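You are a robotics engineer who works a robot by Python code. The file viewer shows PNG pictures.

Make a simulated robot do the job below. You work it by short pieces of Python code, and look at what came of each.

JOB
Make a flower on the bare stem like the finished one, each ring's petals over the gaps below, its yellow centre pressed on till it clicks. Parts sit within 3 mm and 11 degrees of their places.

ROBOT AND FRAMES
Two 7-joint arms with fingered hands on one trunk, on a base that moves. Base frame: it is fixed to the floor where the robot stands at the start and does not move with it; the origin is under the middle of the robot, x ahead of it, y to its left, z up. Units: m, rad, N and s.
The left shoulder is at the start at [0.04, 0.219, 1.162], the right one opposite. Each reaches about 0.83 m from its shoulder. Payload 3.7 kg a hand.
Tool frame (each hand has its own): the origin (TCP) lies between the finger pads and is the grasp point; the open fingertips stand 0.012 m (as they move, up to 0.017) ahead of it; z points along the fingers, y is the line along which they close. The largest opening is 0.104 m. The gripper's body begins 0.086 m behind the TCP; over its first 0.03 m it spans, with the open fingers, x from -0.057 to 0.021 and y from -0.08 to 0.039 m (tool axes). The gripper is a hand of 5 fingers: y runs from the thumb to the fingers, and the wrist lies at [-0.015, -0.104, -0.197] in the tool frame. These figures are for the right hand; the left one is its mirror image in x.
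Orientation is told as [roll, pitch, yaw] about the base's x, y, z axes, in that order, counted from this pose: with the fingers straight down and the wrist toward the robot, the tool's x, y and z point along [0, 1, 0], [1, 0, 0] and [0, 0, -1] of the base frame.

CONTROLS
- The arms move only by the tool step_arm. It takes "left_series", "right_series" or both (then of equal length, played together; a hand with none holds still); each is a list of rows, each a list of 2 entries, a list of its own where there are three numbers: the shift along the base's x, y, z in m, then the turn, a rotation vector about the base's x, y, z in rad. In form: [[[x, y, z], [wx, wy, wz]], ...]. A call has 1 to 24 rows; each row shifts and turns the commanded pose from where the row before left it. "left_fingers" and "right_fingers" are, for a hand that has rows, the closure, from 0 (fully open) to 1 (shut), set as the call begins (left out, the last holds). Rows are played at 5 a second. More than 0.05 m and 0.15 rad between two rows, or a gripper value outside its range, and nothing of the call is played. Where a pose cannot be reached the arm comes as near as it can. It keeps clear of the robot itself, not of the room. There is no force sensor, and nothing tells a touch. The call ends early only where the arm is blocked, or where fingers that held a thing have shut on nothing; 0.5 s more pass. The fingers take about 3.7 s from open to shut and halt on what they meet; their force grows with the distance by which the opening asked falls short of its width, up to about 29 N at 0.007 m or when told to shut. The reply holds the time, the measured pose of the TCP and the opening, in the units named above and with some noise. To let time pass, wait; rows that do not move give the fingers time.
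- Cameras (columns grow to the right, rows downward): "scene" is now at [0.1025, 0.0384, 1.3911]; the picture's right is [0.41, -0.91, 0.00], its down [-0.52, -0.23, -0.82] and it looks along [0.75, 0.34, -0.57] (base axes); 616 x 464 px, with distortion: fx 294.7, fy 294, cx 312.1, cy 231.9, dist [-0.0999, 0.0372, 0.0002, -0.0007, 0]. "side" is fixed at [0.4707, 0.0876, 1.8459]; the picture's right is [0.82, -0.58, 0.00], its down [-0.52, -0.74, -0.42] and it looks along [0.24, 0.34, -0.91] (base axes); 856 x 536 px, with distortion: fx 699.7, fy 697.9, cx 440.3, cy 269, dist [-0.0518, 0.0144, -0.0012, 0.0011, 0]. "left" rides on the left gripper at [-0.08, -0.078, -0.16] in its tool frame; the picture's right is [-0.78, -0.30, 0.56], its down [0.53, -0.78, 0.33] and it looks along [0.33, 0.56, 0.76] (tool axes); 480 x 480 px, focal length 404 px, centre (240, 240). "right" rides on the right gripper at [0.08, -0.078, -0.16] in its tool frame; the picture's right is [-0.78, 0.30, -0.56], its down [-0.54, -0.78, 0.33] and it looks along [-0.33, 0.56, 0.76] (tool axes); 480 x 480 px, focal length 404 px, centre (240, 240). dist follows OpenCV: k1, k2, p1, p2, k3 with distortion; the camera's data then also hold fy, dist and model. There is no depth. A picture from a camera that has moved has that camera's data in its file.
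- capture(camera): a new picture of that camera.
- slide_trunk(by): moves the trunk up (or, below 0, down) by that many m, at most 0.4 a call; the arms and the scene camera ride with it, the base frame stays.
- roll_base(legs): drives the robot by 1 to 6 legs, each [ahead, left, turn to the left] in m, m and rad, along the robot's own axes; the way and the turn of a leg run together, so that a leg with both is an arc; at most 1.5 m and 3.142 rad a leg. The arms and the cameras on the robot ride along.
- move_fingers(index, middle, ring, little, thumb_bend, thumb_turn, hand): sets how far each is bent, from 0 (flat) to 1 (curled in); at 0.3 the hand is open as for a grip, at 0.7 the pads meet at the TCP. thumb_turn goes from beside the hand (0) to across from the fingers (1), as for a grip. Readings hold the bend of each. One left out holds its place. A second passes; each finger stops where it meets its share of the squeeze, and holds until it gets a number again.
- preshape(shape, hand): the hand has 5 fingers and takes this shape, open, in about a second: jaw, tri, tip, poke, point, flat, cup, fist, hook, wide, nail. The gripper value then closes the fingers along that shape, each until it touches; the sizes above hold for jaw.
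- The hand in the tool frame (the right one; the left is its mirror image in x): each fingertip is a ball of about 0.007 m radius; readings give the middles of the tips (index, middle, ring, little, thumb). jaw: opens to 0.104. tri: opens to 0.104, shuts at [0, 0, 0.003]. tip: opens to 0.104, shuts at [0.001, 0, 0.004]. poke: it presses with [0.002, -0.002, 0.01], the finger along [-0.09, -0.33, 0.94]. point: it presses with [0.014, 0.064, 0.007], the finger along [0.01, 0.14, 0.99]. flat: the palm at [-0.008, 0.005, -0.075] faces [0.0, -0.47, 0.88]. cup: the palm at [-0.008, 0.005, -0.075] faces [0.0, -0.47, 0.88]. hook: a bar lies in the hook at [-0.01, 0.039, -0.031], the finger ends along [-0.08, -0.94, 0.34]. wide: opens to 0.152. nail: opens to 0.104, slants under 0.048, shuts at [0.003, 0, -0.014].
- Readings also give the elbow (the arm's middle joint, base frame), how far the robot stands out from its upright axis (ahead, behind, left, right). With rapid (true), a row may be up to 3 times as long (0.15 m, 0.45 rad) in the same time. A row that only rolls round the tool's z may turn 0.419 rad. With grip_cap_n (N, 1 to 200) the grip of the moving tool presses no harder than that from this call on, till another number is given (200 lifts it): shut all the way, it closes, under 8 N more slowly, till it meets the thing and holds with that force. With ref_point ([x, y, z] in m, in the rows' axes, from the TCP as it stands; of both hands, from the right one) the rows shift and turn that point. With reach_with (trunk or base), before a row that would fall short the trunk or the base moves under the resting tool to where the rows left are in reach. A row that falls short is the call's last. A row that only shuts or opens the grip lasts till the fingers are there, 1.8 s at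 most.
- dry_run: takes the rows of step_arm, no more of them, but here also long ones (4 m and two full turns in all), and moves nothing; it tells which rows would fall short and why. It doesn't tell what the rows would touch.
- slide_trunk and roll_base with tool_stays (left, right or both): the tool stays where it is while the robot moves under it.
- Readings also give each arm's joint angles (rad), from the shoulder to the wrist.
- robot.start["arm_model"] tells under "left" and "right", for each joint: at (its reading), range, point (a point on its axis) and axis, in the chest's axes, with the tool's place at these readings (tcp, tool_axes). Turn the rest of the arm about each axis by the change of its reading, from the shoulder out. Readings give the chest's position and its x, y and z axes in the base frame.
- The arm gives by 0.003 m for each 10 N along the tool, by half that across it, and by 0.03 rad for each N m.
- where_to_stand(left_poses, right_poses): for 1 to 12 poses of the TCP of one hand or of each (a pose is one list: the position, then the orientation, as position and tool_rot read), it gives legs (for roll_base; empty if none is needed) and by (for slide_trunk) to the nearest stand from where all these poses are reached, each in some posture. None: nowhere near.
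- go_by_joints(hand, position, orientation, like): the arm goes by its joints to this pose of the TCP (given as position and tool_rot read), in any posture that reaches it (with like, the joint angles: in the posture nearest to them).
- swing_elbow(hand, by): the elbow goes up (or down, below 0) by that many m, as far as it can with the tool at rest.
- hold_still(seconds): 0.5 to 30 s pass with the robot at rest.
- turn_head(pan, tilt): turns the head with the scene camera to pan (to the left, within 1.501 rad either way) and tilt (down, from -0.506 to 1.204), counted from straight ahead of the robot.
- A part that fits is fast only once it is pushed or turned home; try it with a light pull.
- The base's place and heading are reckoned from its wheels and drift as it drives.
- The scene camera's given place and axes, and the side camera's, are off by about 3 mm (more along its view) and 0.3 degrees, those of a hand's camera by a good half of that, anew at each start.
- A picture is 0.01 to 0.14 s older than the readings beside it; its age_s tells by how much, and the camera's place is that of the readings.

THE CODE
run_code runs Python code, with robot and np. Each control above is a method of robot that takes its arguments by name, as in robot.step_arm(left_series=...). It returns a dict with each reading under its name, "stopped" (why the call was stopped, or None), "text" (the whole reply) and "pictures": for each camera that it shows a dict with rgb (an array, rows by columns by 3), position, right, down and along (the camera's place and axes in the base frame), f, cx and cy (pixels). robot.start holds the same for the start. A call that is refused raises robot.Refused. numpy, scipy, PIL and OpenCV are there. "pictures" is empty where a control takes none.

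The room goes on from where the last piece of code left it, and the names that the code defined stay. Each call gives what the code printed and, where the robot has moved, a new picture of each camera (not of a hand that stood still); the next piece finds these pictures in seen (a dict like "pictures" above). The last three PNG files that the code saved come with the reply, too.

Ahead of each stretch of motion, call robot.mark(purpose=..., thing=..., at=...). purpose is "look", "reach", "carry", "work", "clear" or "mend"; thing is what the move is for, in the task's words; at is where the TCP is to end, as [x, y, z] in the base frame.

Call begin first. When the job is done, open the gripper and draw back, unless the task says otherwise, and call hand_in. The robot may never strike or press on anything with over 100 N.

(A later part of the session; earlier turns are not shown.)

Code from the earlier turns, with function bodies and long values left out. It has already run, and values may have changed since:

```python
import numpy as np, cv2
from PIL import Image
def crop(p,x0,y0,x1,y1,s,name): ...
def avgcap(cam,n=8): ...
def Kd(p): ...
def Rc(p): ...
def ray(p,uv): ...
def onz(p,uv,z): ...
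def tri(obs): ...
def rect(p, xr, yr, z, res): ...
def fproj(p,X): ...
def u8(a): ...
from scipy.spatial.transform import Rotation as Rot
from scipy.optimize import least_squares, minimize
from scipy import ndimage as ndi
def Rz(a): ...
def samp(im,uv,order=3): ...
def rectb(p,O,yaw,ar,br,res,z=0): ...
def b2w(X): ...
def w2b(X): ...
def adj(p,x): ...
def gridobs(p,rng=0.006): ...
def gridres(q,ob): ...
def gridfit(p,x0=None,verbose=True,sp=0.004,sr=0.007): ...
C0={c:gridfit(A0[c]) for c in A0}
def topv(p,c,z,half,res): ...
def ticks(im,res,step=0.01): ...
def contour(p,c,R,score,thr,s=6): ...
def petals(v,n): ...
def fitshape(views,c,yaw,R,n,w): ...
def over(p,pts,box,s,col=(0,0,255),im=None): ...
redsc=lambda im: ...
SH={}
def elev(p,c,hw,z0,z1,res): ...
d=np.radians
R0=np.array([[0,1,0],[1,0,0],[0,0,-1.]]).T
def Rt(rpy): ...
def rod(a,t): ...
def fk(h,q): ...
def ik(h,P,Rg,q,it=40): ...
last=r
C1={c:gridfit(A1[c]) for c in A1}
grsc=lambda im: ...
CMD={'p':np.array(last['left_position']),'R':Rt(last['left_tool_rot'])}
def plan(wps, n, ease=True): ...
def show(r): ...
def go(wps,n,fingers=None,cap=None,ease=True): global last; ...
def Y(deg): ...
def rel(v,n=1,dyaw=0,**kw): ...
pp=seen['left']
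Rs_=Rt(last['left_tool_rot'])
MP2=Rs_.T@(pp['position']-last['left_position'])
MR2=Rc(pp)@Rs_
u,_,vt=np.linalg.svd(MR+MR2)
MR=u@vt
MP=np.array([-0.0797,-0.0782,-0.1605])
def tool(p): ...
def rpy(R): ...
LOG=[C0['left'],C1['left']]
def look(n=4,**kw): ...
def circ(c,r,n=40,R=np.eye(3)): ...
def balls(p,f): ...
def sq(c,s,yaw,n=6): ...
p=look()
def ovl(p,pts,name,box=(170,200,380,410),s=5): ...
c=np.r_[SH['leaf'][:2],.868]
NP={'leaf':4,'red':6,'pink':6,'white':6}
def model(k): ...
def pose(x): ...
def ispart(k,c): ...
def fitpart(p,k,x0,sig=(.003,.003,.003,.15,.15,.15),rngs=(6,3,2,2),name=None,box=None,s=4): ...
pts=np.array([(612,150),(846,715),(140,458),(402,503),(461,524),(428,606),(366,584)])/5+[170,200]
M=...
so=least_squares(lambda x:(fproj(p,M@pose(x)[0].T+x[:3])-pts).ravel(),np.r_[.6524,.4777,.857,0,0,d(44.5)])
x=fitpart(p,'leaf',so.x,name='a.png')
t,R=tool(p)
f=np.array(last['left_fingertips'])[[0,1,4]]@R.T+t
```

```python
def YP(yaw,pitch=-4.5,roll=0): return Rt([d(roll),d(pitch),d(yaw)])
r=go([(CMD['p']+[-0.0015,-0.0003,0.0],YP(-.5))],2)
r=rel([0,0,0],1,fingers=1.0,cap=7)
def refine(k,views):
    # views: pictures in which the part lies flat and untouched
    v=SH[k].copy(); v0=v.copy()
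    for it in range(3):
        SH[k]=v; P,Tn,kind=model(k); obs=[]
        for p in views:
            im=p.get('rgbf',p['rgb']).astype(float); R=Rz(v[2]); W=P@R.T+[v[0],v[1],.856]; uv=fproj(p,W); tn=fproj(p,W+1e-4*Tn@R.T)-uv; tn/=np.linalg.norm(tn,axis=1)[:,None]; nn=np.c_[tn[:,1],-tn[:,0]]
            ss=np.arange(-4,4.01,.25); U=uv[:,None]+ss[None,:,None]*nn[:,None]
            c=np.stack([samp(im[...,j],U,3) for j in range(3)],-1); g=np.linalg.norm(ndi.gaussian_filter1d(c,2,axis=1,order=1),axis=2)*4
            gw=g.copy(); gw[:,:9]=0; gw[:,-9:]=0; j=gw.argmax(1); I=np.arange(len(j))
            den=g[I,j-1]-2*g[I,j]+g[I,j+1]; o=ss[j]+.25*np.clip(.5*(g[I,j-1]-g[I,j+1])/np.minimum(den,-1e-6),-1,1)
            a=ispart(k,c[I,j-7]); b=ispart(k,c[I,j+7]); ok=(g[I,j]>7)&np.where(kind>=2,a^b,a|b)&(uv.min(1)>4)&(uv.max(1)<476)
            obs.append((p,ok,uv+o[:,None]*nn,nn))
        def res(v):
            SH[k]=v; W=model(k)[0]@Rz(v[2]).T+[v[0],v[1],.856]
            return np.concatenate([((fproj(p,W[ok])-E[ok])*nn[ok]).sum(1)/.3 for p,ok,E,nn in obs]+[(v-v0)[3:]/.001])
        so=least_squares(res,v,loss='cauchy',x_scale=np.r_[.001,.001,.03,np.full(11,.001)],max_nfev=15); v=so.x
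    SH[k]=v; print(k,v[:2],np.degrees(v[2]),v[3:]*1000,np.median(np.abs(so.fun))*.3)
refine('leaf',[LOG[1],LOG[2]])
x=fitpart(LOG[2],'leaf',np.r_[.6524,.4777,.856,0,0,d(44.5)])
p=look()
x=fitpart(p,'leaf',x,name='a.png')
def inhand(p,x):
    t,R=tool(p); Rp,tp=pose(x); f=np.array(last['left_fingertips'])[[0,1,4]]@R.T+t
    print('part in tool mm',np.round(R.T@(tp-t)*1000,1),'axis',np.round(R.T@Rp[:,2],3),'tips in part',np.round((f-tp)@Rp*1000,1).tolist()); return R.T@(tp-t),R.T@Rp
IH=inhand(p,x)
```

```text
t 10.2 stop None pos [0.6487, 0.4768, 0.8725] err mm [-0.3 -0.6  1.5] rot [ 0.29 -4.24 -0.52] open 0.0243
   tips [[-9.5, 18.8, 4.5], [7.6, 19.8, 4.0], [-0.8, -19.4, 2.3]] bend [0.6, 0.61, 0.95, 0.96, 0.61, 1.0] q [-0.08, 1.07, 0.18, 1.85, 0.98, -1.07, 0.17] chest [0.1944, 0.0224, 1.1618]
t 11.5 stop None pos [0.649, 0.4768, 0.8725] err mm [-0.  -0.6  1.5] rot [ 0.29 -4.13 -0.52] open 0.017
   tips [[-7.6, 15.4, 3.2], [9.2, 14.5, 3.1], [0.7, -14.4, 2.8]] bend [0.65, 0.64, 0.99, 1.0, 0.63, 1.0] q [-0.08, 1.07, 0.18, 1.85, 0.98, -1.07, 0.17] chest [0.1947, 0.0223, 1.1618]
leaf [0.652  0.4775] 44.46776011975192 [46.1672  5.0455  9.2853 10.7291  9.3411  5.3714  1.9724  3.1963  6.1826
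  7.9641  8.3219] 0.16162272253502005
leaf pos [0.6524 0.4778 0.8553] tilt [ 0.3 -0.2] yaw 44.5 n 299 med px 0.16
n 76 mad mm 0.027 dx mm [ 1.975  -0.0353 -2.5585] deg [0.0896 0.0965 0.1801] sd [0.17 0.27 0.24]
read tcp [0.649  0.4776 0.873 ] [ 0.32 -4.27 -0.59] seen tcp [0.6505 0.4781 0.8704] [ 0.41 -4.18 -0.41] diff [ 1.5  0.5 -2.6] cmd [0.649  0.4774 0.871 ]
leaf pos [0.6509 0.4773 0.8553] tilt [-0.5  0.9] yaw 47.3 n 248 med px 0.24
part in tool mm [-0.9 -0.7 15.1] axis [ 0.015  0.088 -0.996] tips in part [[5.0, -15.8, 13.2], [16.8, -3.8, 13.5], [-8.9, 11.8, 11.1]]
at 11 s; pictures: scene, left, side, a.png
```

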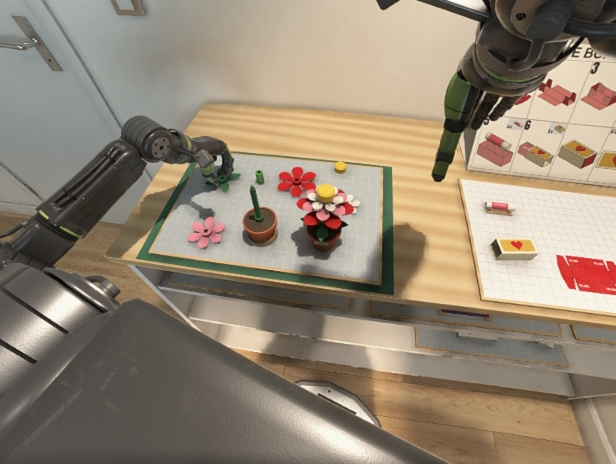

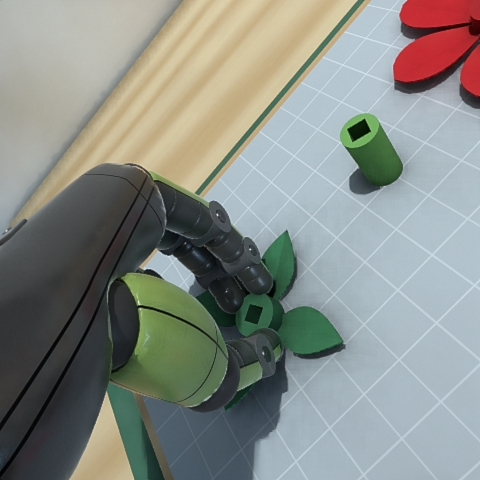

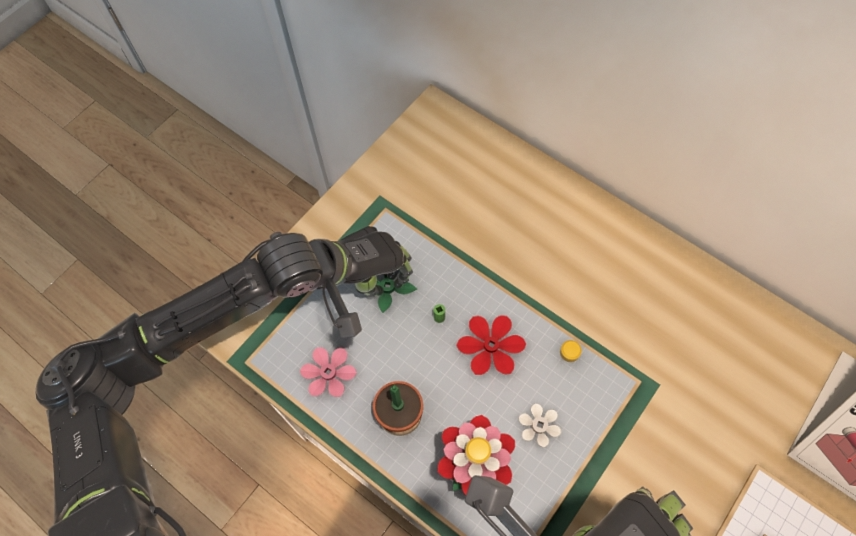

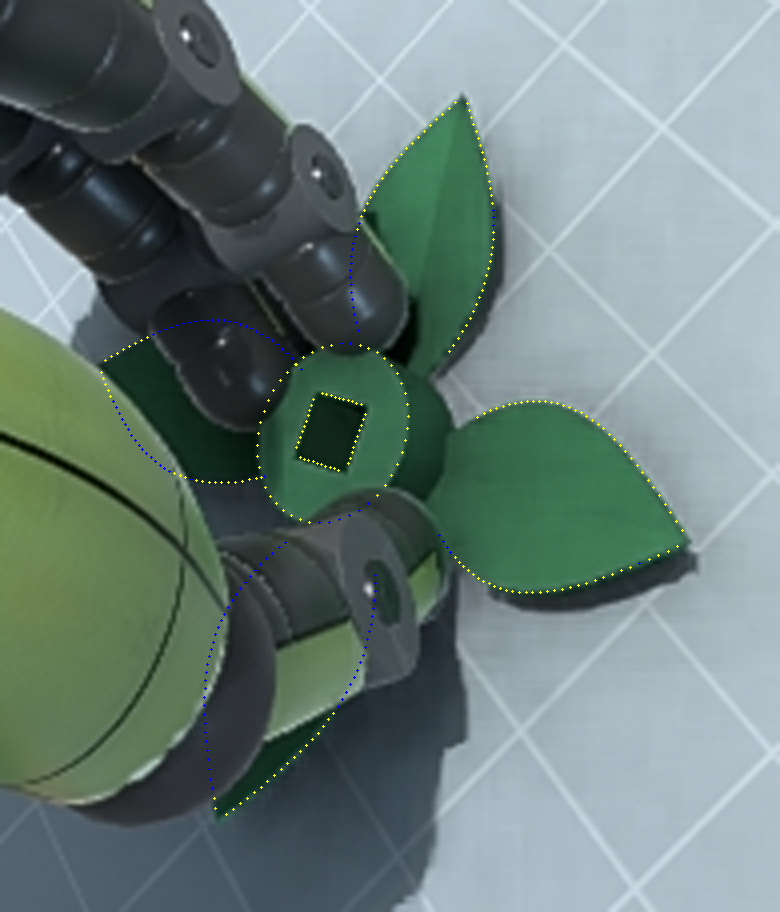

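```python
STEM=np.array([0.5561,0.3038]); SY=17.45
robot.mark(purpose='carry',thing='green leaves',at=[0.556,0.304,0.932])
r=rel([0,0,0.022],5)
def predict(p,IH):
    t,R=tool(p); tp=t+R@IH[0]; Rp=R@IH[1]; z=Rp[:,2]; ax=np.cross([0,0,1],z); ax=ax/ (np.linalg.norm(ax)+1e-12)*np.arccos(np.clip(z[2],-1,1))
    Q=Rot.from_rotvec(ax).as_matrix().T@Rp; return np.r_[tp,ax[:2],np.arctan2(Q[1,0],Q[0,0])]
p=look(); x=fitpart(p,'leaf',predict(p,IH),name='a.png'); IH=inhand(p,x)
```

```text
t 13.0 stop None pos [0.6485, 0.4759, 0.8954] err mm [-0.5 -1.5  2.4] rot [ 0.29 -4.13 -0.52] open 0.0151
   tips [[-9.2, 13.7, 3.1], [9.2, 14.5, 3.1], [-0.8, -14.5, 2.2]] bend [0.64, 0.64, 1.0, 1.0, 0.64, 1.0] q [-0.07, 1.1, 0.21, 1.87, 1.02, -1.11, 0.18] chest [0.1948, 0.0224, 1.1618]
n 86 mad mm 0.02 dx mm [ 2.0534 -0.2695 -1.7501] deg [0.1294 0.0645 0.1204] sd [0.21 0.27 0.27]
read tcp [0.6484 0.4777 0.8943] [ 0.27 -4.28 -0.51] seen tcp [0.6502 0.4779 0.8926] [ 0.4  -4.21 -0.4 ] diff [ 1.7  0.3 -1.7] cmd [0.649  0.4774 0.893 ]
leaf pos [0.65   0.4773 0.8769] tilt [-0.5  4.2] yaw 45.7 n 251 med px 0.23
part in tool mm [-0.8 -1.3 15.7] axis [ 0.016  0.146 -0.989] tips in part [[2.8, -15.4, 14.5], [16.5, -3.1, 14.9], [-10.6, 10.7, 11.4]]
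at 13 s; pictures: scene, left, side, a.png
```

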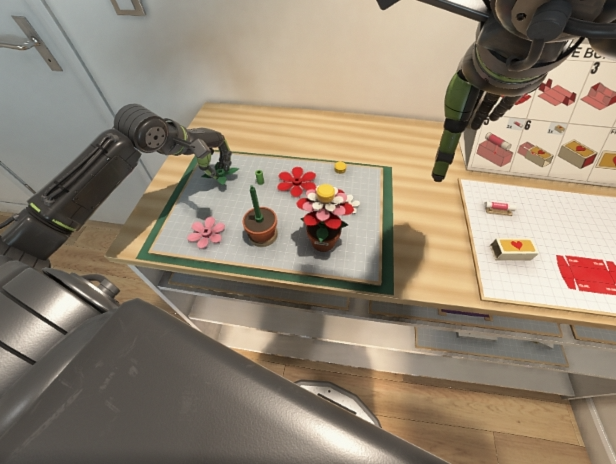

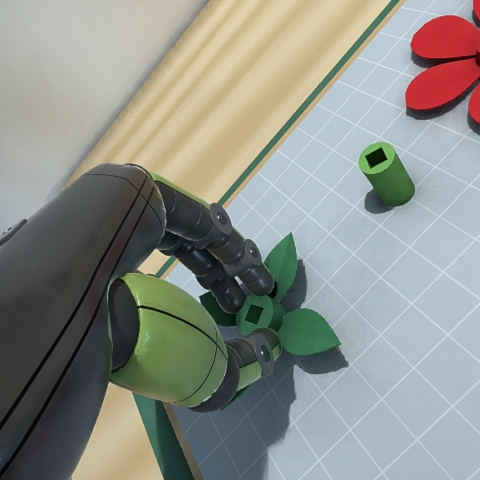

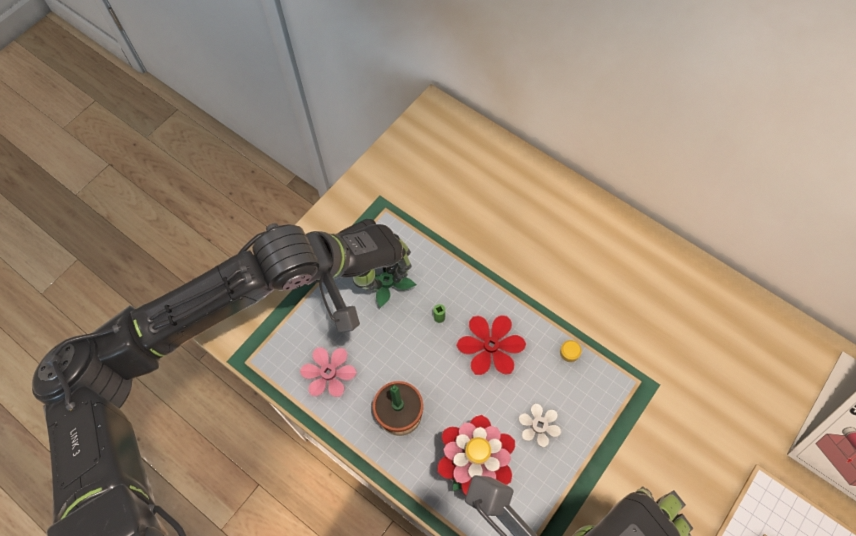

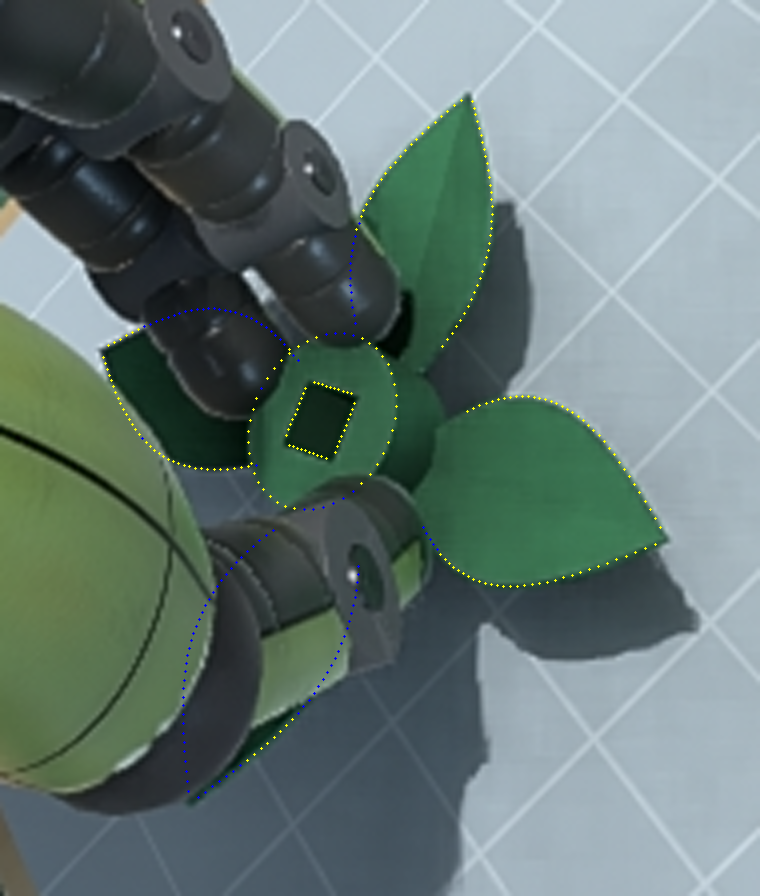

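```python
r=robot.hold_still(seconds=1.5); last=r; show(r)
p=look(); x=fitpart(p,'leaf',predict(p,IH),name='a.png'); IH=inhand(p,x)
```

```text
t 14.5 stop None pos [0.649, 0.4756, 0.8957] err mm [-0.  -1.8  2.7] rot [ 0.29 -4.13 -0.52] open 0.0145
   tips [[-9.2, 13.7, 3.1], [9.2, 14.5, 3.1], [-0.6, -16.5, 3.5]] bend [0.65, 0.65, 1.0, 1.0, 0.64, 1.0] q [-0.06, 1.1, 0.21, 1.87, 1.02, -1.11, 0.19] chest [0.1947, 0.0224, 1.1618]
n 85 mad mm 0.017 dx mm [ 1.9231 -0.2743 -1.6931] deg [0.1295 0.0665 0.1201] sd [0.21 0.27 0.27]
read tcp [0.6489 0.4774 0.8945] [ 0.28 -4.25 -0.52] seen tcp [0.6504 0.4776 0.8929] [ 0.41 -4.18 -0.41] diff [ 1.6  0.3 -1.6] cmd [0.649  0.4774 0.893 ]
leaf pos [0.6502 0.4773 0.8771] tilt [1.1 2.6] yaw 46.3 n 252 med px 0.21
part in tool mm [-0.5 -1.4 15.7] axis [-0.011  0.118 -0.993] tips in part [[3.1, -15.7, 14.4], [17.0, -3.6, 14.3], [-11.3, 12.0, 10.4]]
at 14 s; pictures: scene, side, a.png
```

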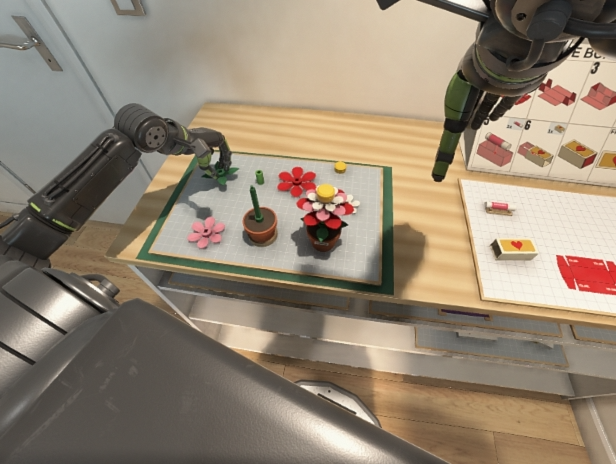

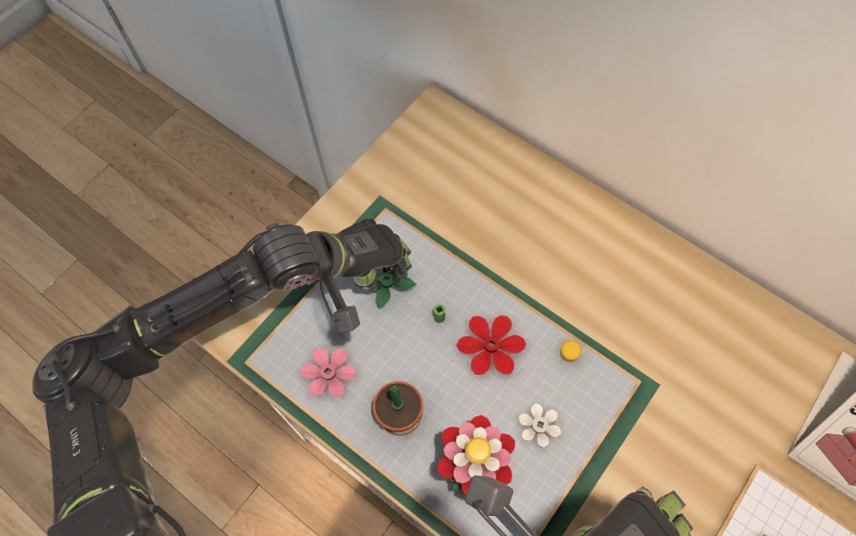

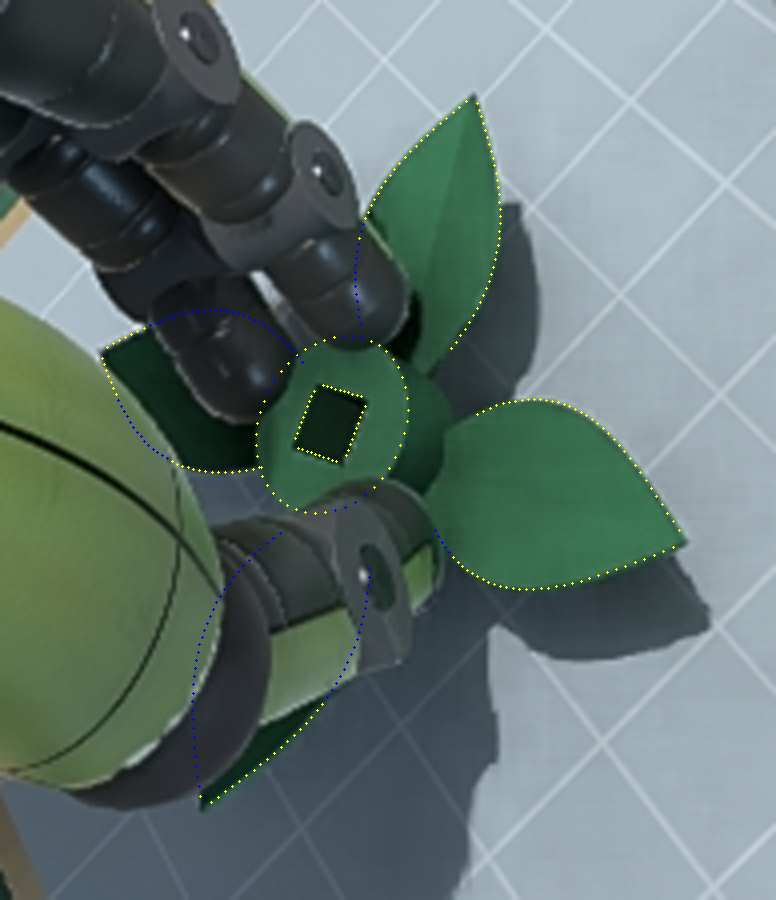

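```python
xa=fitpart(LOG[-2],'leaf',predict(LOG[-2],IH)); IHa=inhand(LOG[-2],xa)
print(np.abs(LOG[-2]['rgbf']-LOG[-1]['rgbf'])[295:335,240:330].mean())
def avgIH(L): return np.mean([a[0] for a in L],0),Rot.from_matrix([a[1] for a in L]).mean().as_matrix()
def debias(IH,b): 
    v=IH[0]-MP; return IH[0]-b*v/np.linalg.norm(v),IH[1]
IHm=debias(avgIH([IH,IHa]),0.00085)
def want(IH,z,yaw,xy=None):
    R=Rz(d(yaw))@IH[1].T; return np.r_[STEM if xy is None else xy,z]-R@IH[0],R
def tocmd(p,tR):
    t,R=tool(p); return CMD['p']+(tR[0]-t), tR[1]@R.T@CMD['R']
g=tocmd(p,want(IHm,1.012,SY)); print(g[0],rpy(g[1]))
Rm=Rot.from_matrix([CMD['R'],g[1]]).mean().as_matrix()
w=[([0.635,0.455,0.985],Rot.from_matrix([CMD['R'],Rm]).mean().as_matrix()),([0.59,0.37,1.04],Rot.from_matrix([g[1],Rm]).mean().as_matrix()),g]
rows=plan(w,14)[0]
print(robot.dry_run(left_series=rows+[[[0,0,-.024],[0,0,0]]]*4)['text'])
q=np.array(last['left_joint angles'])
for z in (1.03,.98,.93):
    q,e,_=ik('left',np.r_[g[0][:2],z]-last['chest position']-[.003,.003,-.003],g[1],q); print(q,e)
```

```text
leaf pos [0.65   0.4773 0.8769] tilt [-0.5  4.2] yaw 45.7 n 250 med px 0.23
part in tool mm [-0.8 -1.3 15.7] axis [ 0.017  0.146 -0.989] tips in part [[2.8, -15.4, 14.5], [16.6, -3.1, 14.9], [-11.7, 12.1, 9.8]]
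5.183171296296297
[0.5548 0.3045 1.0272] [ -0.25  -7.92 -28.98]
every row is in reach
left fingertips at the last pose, as now bent (base frame): [[0.563, 0.289, 0.931], [0.572, 0.305, 0.931], [0.555, 0.332, 0.998], [0.56, 0.343, 1.002], [0.541, 0.311, 0.928]]
[-0.1319  1.3092  0.501   2.4022  1.4719 -1.2444  0.2533] 3.048351034017075e-05
[-0.2447  1.1956  0.4504  2.4206  1.3186 -1.1917  0.193 ] 3.2609236025382357e-05
[-0.3208  1.089   0.3625  2.4038  1.1753 -1.1249  0.1161] 3.052968388303195e-05
at 14 s; pictures: scene, side
```

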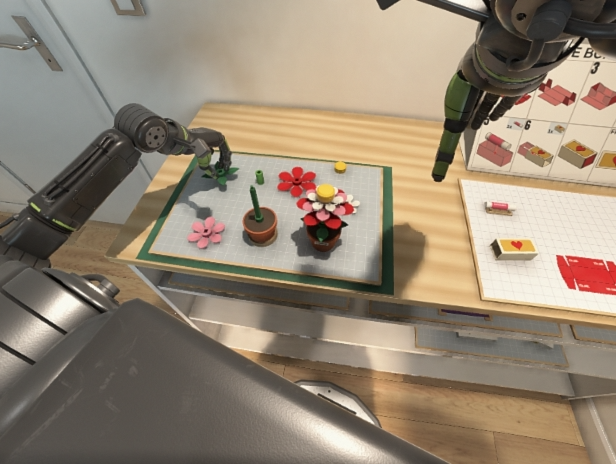

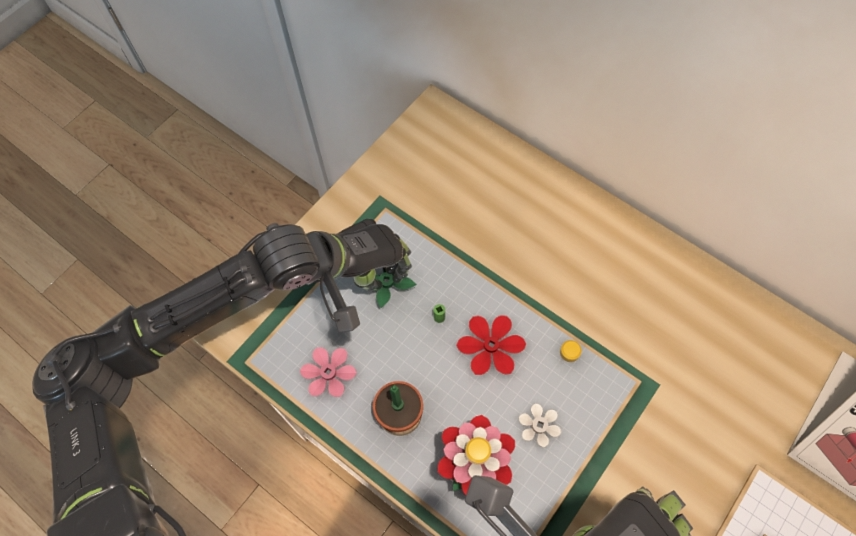

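```python
r=go(w,14)
p=look(); x=fitpart(p,'leaf',predict(p,IH)); IH=inhand(p,x)
def stemwire():
    o=[circ(np.r_[STEM,1.0023],.0018,12),sq(np.r_[STEM,.995],.0076,d(SY),4),sq(np.r_[STEM,.916],.0076,d(SY),4),circ(np.r_[STEM,.916],.008,30)]
    for z in np.arange(.92,.995,.004): o.append(sq(np.r_[STEM,z],.0076,d(SY),1))
    return np.vstack(o)
def both(p,k,x,name='a.png',box=(180,200,400,420),s=5):
    R,t=pose(x); o=over(p,model(k)[0]@R.T+t,box,s,(255,255,0)); o=over(p,stemwire(),box,s,(255,0,255),o); Image.fromarray(o).save(name)
def scn(k,x,name='b.png',half=30,s=14,z=.99):
    q=adj(avgcap('scene',6),C1['scene']['x']); q=gridfit(q,verbose=False); u=fproj(q,np.r_[STEM,z])[0].astype(int); box=(u[0]-half,u[1]-half,u[0]+half,u[1]+half)
    raw=cv2.resize(q['rgb'][box[1]:box[3],box[0]:box[2]],None,fx=s,fy=s,interpolation=cv2.INTER_CUBIC)
    o=over(q,stemwire(),box,s,(255,0,255))
    if k: R,t=pose(x); o=over(q,model(k)[0]@R.T+t,box,s,(255,255,0),o)
    Image.fromarray(np.hstack([raw,o])).save(name); return q
both(p,'leaf',x); q=scn('leaf',x)
```

```text
t 17.6 stop None pos [0.5546, 0.3048, 1.0287] err mm [-0.2  0.3  1.5] rot [ -0.06  -7.79 -29.05] open 0.0145
   tips [[-9.2, 13.7, 3.1], [9.2, 14.5, 3.1], [-0.6, -16.5, 3.5]] bend [0.65, 0.65, 1.0, 1.0, 0.64, 1.0] q [0.0, 1.23, 0.41, 2.4, 1.44, -1.34, 0.24] chest [0.1945, 0.022, 1.1618]
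n 169 mad mm 0.035 dx mm [ 3.2448 -0.5349 -1.3009] deg [ 0.1417 -0.1092  0.1816] sd [0.13 0.16 0.18]
read tcp [0.5536 0.3041 1.0282] [  0.    -7.75 -29.12] seen tcp [0.557  0.3043 1.0272] [  0.18  -7.78 -28.97] diff [ 3.5  0.2 -1. ] cmd [0.5548 0.3045 1.0272]
leaf pos [0.557  0.3034 1.0119] tilt [-0.4 -1.5] yaw 17.6 n 243 med px 0.15
part in tool mm [-0.8 -1.7 15.2] axis [-0.003  0.11  -0.994] tips in part [[3.5, -15.8, 13.8], [17.5, -3.8, 13.8], [-10.8, 11.8, 10.0]]
at 18 s; pictures: scene, left, side, a.png, b.png
```

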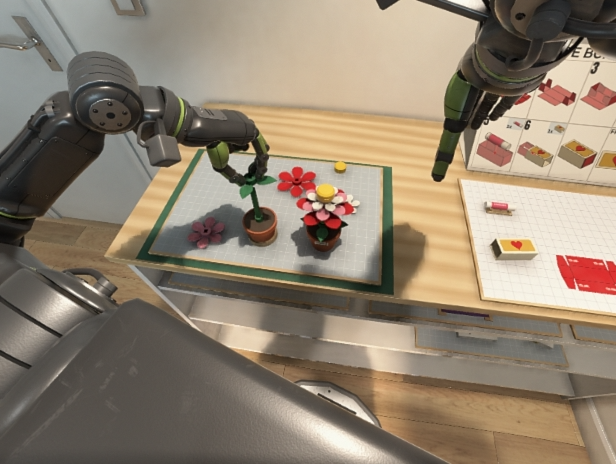

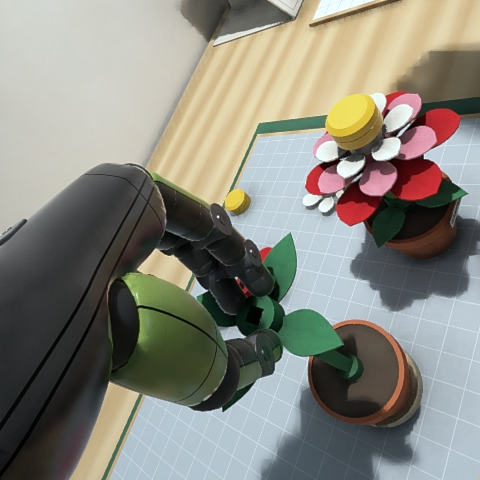

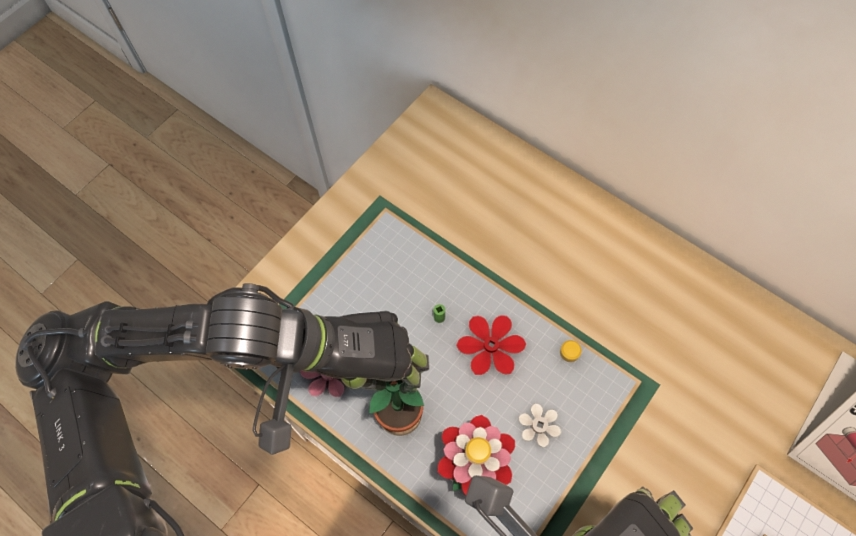

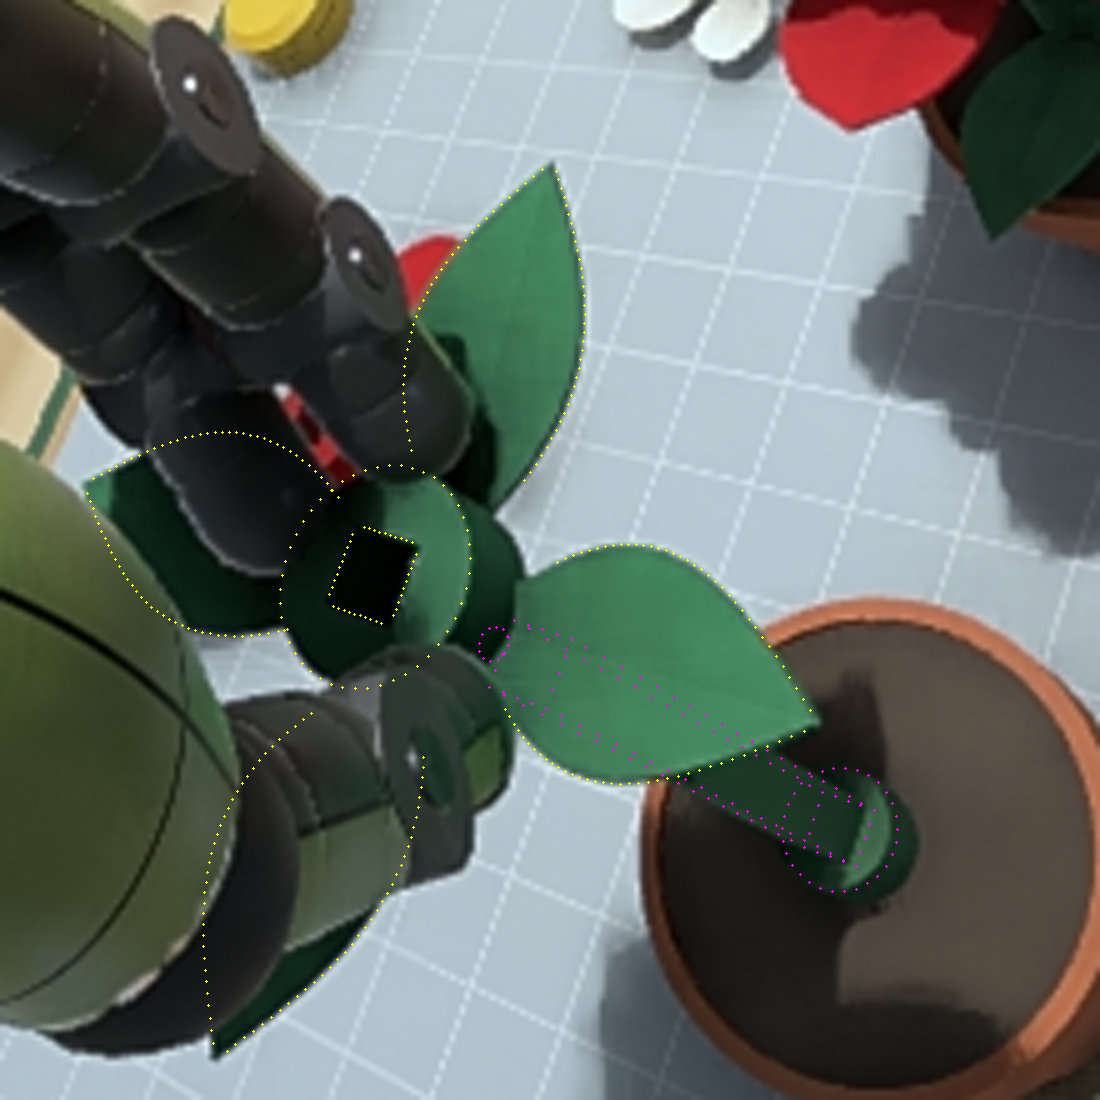

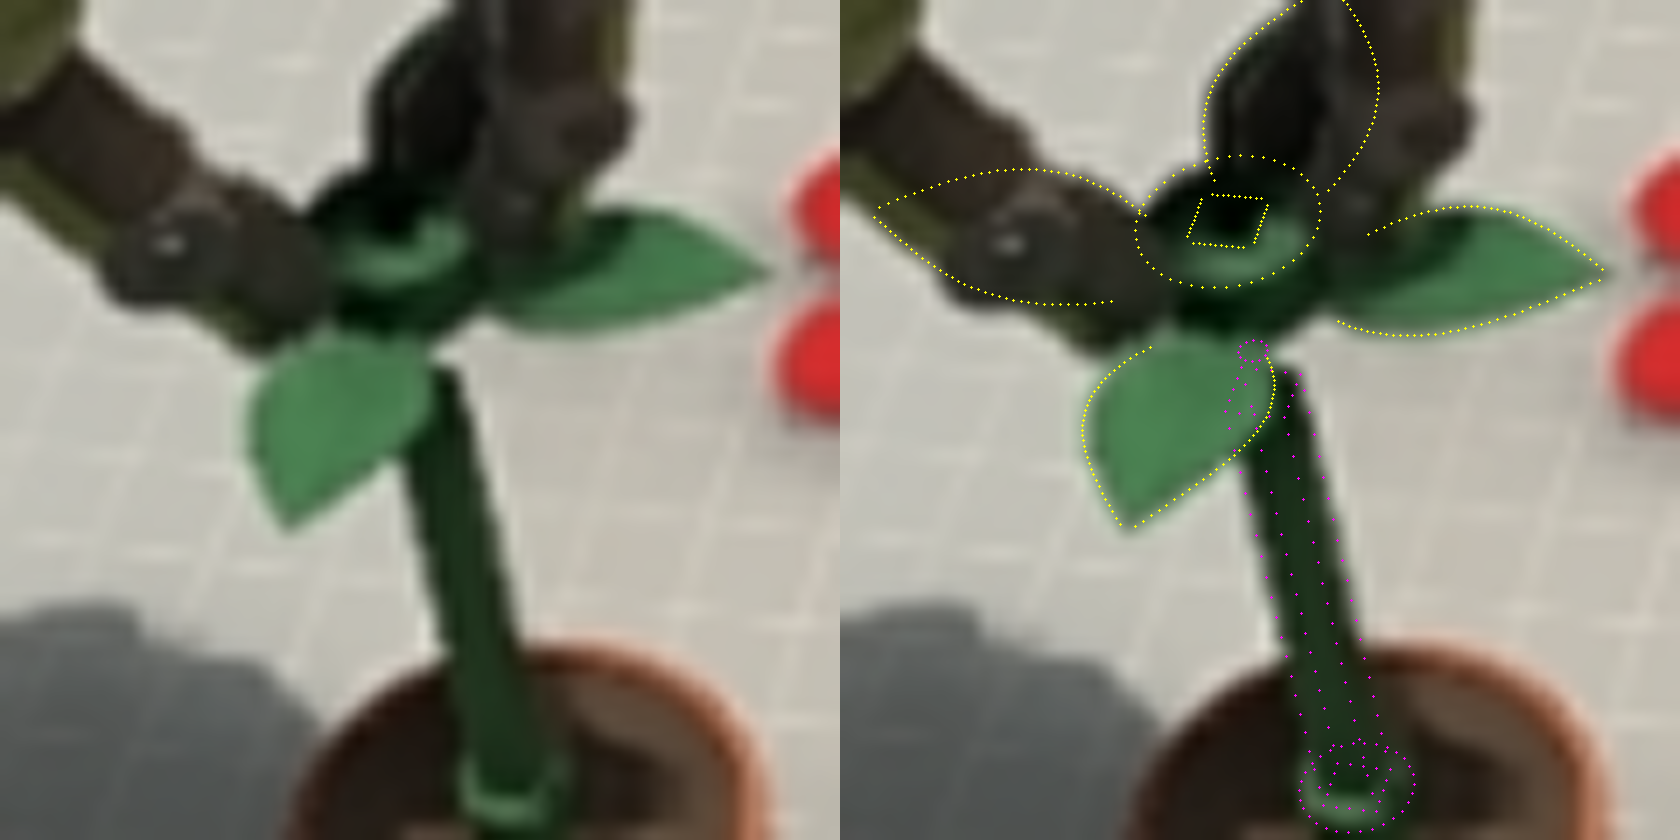

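```python
Rn=Rot.from_rotvec(d(np.array([.2,.8,-.15]))).as_matrix()@CMD['R']
r=go([(CMD['p']+[-.0003,.0004,-.006],Rn),(CMD['p']+[-.0003,.0004,-.014],Rn)],5)
p=look(); x=fitpart(p,'leaf',predict(p,IH)); IH=inhand(p,x); both(p,'leaf',x)
```

```text
t 18.9 stop None pos [0.5542, 0.3043, 1.0145] err mm [-0.3 -0.6  1.3] rot [ -0.29  -7.05 -29.05] open 0.0145
   tips [[-9.2, 13.7, 3.1], [9.2, 14.5, 3.1], [-0.6, -16.5, 3.5]] bend [0.65, 0.65, 1.0, 1.0, 0.64, 1.0] q [-0.03, 1.21, 0.4, 2.4, 1.4, -1.33, 0.22] chest [0.1945, 0.0221, 1.1618]
n 164 mad mm 0.039 dx mm [ 2.856  -0.8746 -1.8718] deg [ 0.1768 -0.0753  0.0607] sd [0.12 0.15 0.18]
read tcp [0.5537 0.3043 1.0145] [ -0.3   -7.04 -29.  ] seen tcp [0.5567 0.304  1.0128] [ -0.11  -7.02 -28.97] diff [ 3.  -0.3 -1.6] cmd [0.5545 0.3049 1.0132]
leaf pos [0.5566 0.3031 0.9973] tilt [-0.3 -0.8] yaw 17.6 n 247 med px 0.18
part in tool mm [-0.7 -1.5 15.5] axis [-0.004  0.108 -0.994] tips in part [[3.4, -15.8, 14.0], [17.3, -3.7, 14.0], [-11.0, 11.9, 10.3]]
at 19 s; pictures: scene, left, side, a.png
```

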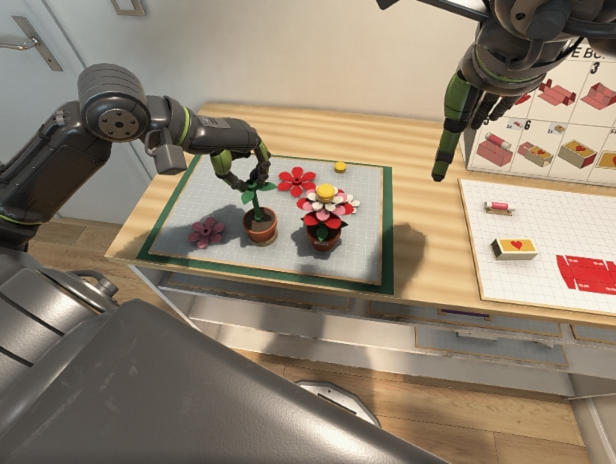

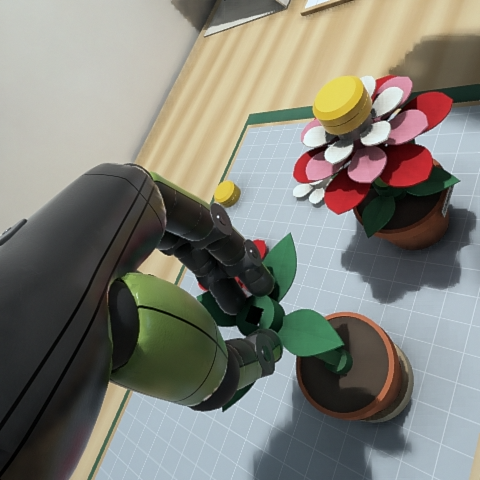

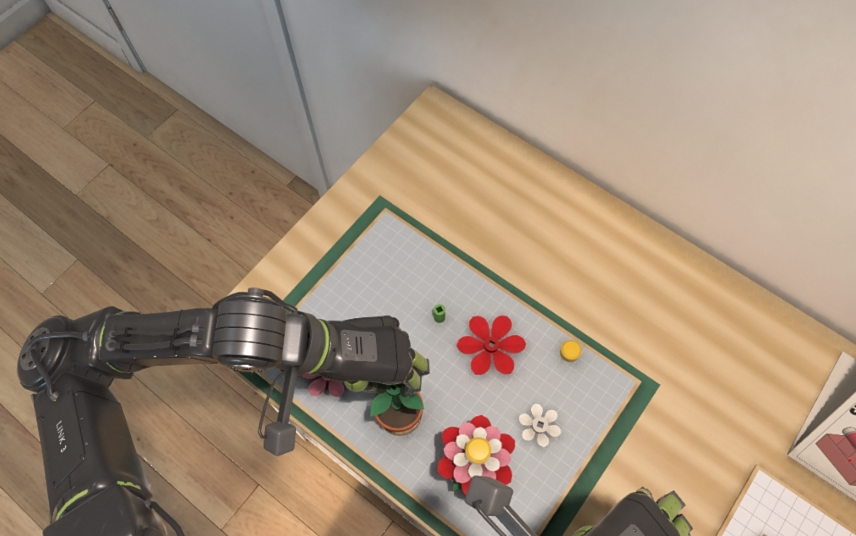

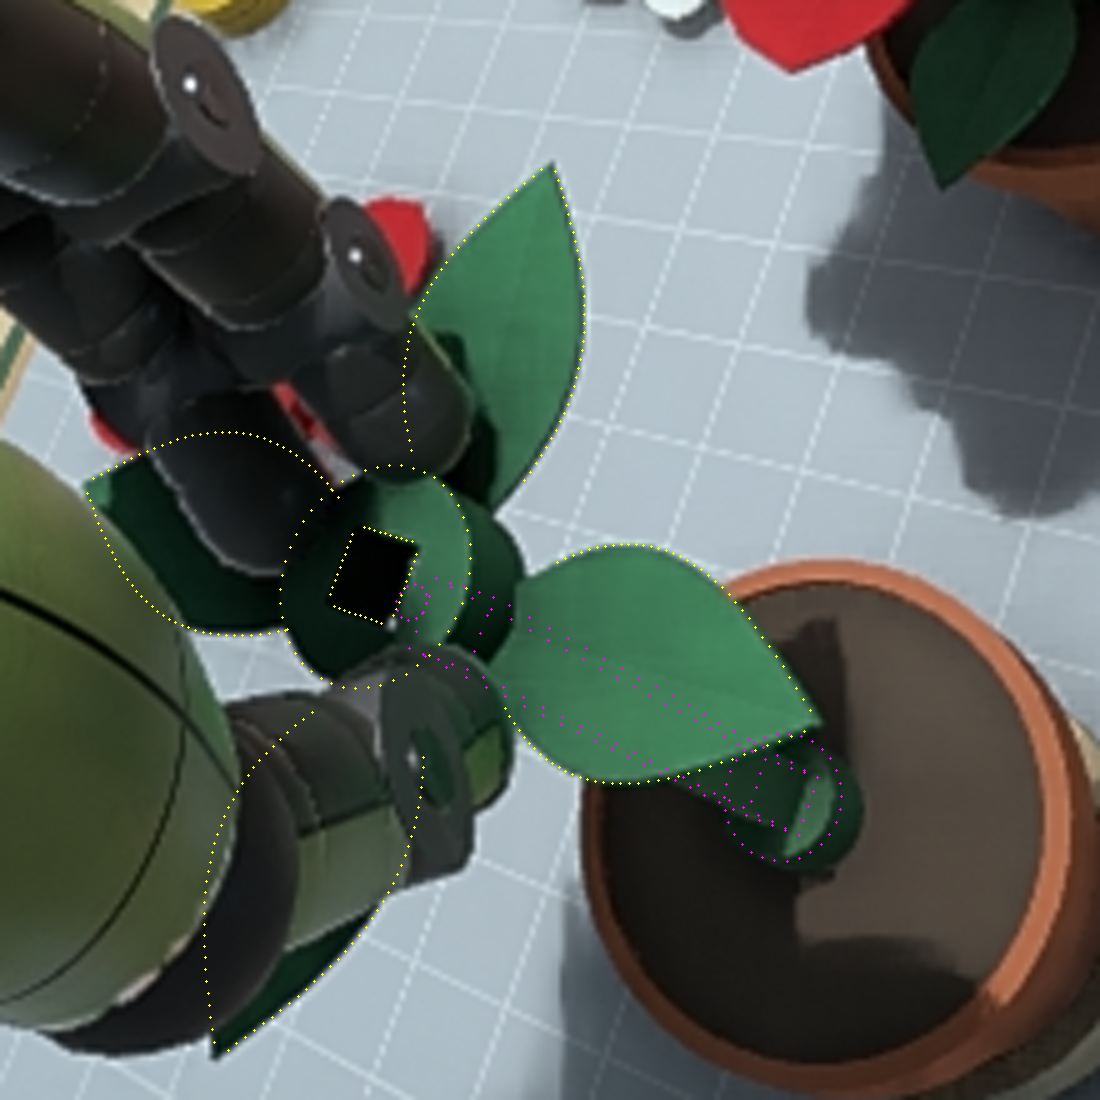

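```python
r=go([(CMD['p']+[0,.0009,-.001],CMD['R']),(CMD['p']+[0,.0009,-.009],CMD['R'])],5)
p=look(); x=fitpart(p,'leaf',predict(p,IH)); IH=inhand(p,x); both(p,'leaf',x)
```

```text
t 20.2 stop None pos [0.5548, 0.305, 1.0058] err mm [ 0.3 -0.8  1.6] rot [ -0.34  -7.05 -29.05] open 0.0145
   tips [[-9.2, 13.7, 3.1], [9.2, 14.5, 3.1], [-0.6, -16.5, 3.5]] bend [0.65, 0.65, 1.0, 1.0, 0.64, 1.0] q [-0.05, 1.18, 0.4, 2.4, 1.38, -1.33, 0.21] chest [0.1944, 0.0221, 1.1618]
n 168 mad mm 0.033 dx mm [ 2.7237 -0.5299 -1.0807] deg [ 0.1345 -0.1002  0.1694] sd [0.11 0.14 0.17]
read tcp [0.5541 0.3048 1.0051] [ -0.3   -6.99 -29.09] seen tcp [0.557  0.305  1.0043] [ -0.13  -7.02 -28.94] diff [ 2.9  0.2 -0.8] cmd [0.5545 0.3058 1.0042]
leaf pos [0.557  0.304  0.9886] tilt [-1.  -0.5] yaw 17.4 n 246 med px 0.2
part in tool mm [-0.9 -1.5 15.6] axis [ 0.008  0.107 -0.994] tips in part [[3.4, -15.8, 14.0], [17.2, -3.7, 14.2], [-11.1, 11.9, 10.5]]
at 20 s; pictures: scene, left, side, a.png
```

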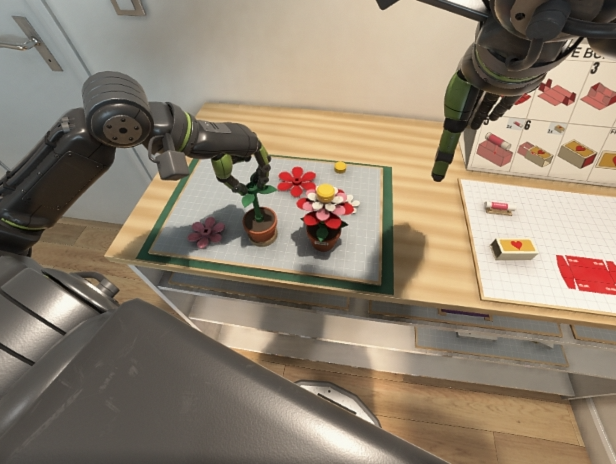

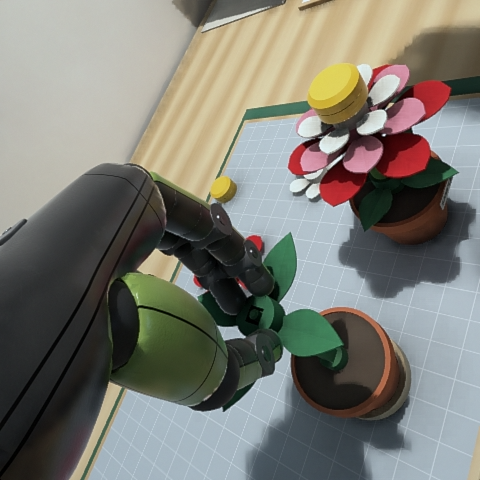

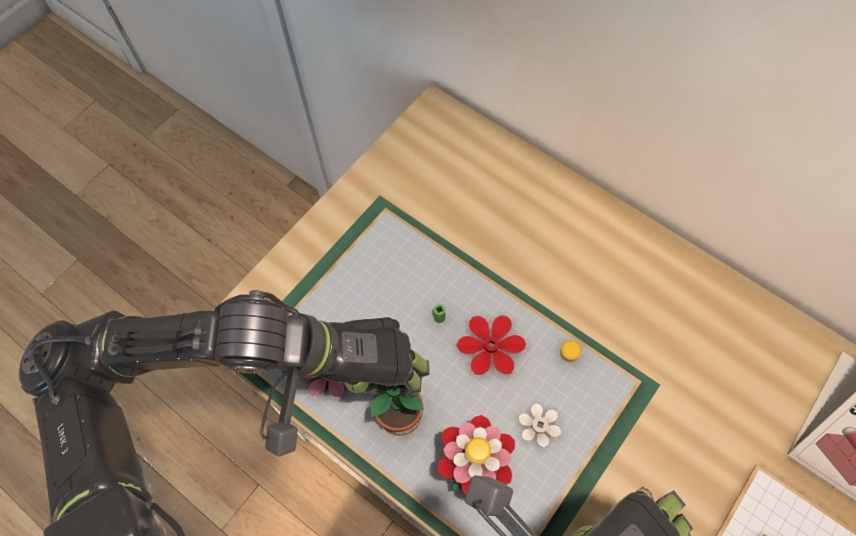

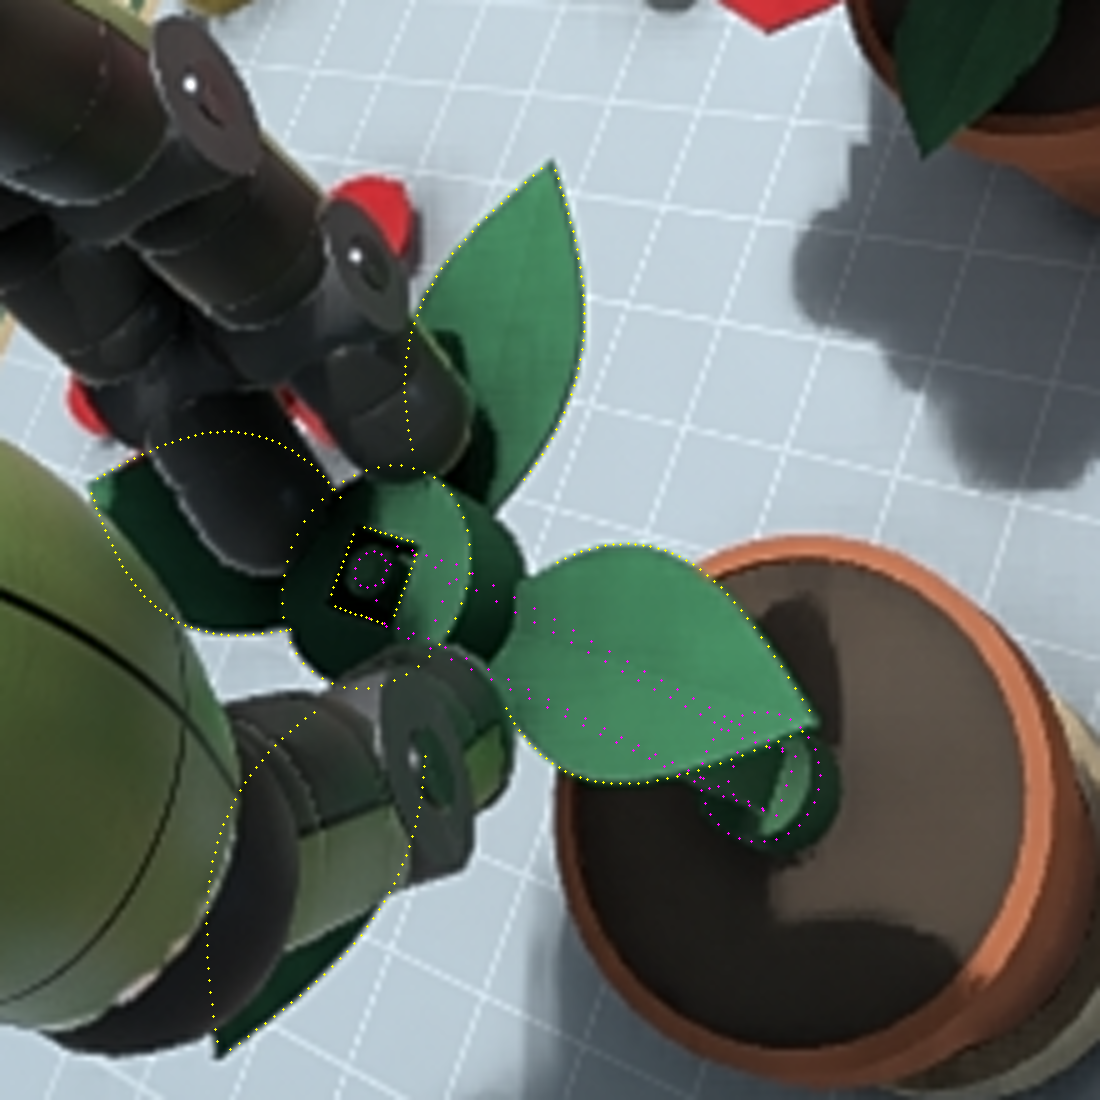

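```python
r=rel([-.0002,0,-.065],10)
p=look(); x=fitpart(p,'leaf',predict(p,IH)); IH=inhand(p,x); both(p,'leaf',x,box=(100,180,400,420),s=4); q=scn('leaf',x,z=.97,half=40,s=10)
```

```text
t 22.5 stop None pos [0.5544, 0.3049, 0.9432] err mm [ 0.1 -0.9  4. ] rot [ -0.34  -7.05 -29.05] open 0.0153
   tips [[-8.2, 13.7, 3.7], [9.2, 14.5, 3.1], [0.4, -14.6, 3.4]] bend [0.65, 0.65, 1.0, 1.0, 0.64, 1.0] q [-0.22, 1.03, 0.36, 2.4, 1.2, -1.25, 0.09] chest [0.1943, 0.0217, 1.1618]
n 151 mad mm 0.028 dx mm [ 2.303  -1.3138 -1.6192] deg [ 0.0213 -0.0528  0.1794] sd [0.07 0.13 0.12]
read tcp [0.5543 0.3063 0.942 ] [ -0.25  -6.93 -29.17] seen tcp [0.5567 0.3054 0.9405] [ -0.21  -6.97 -29.  ] diff [ 2.4 -0.9 -1.5] cmd [0.5543 0.3058 0.9392]
leaf pos [0.5569 0.3038 0.9246] tilt [-3.  0.] yaw 16.9 n 215 med px 0.25
part in tool mm [-1.3 -1.  15.8] axis [ 0.042  0.096 -0.994] tips in part [[4.0, -14.9, 13.2], [17.0, -3.3, 14.6], [-9.4, 11.4, 11.1]]
at 23 s; pictures: scene, left, side, a.png, b.png
```

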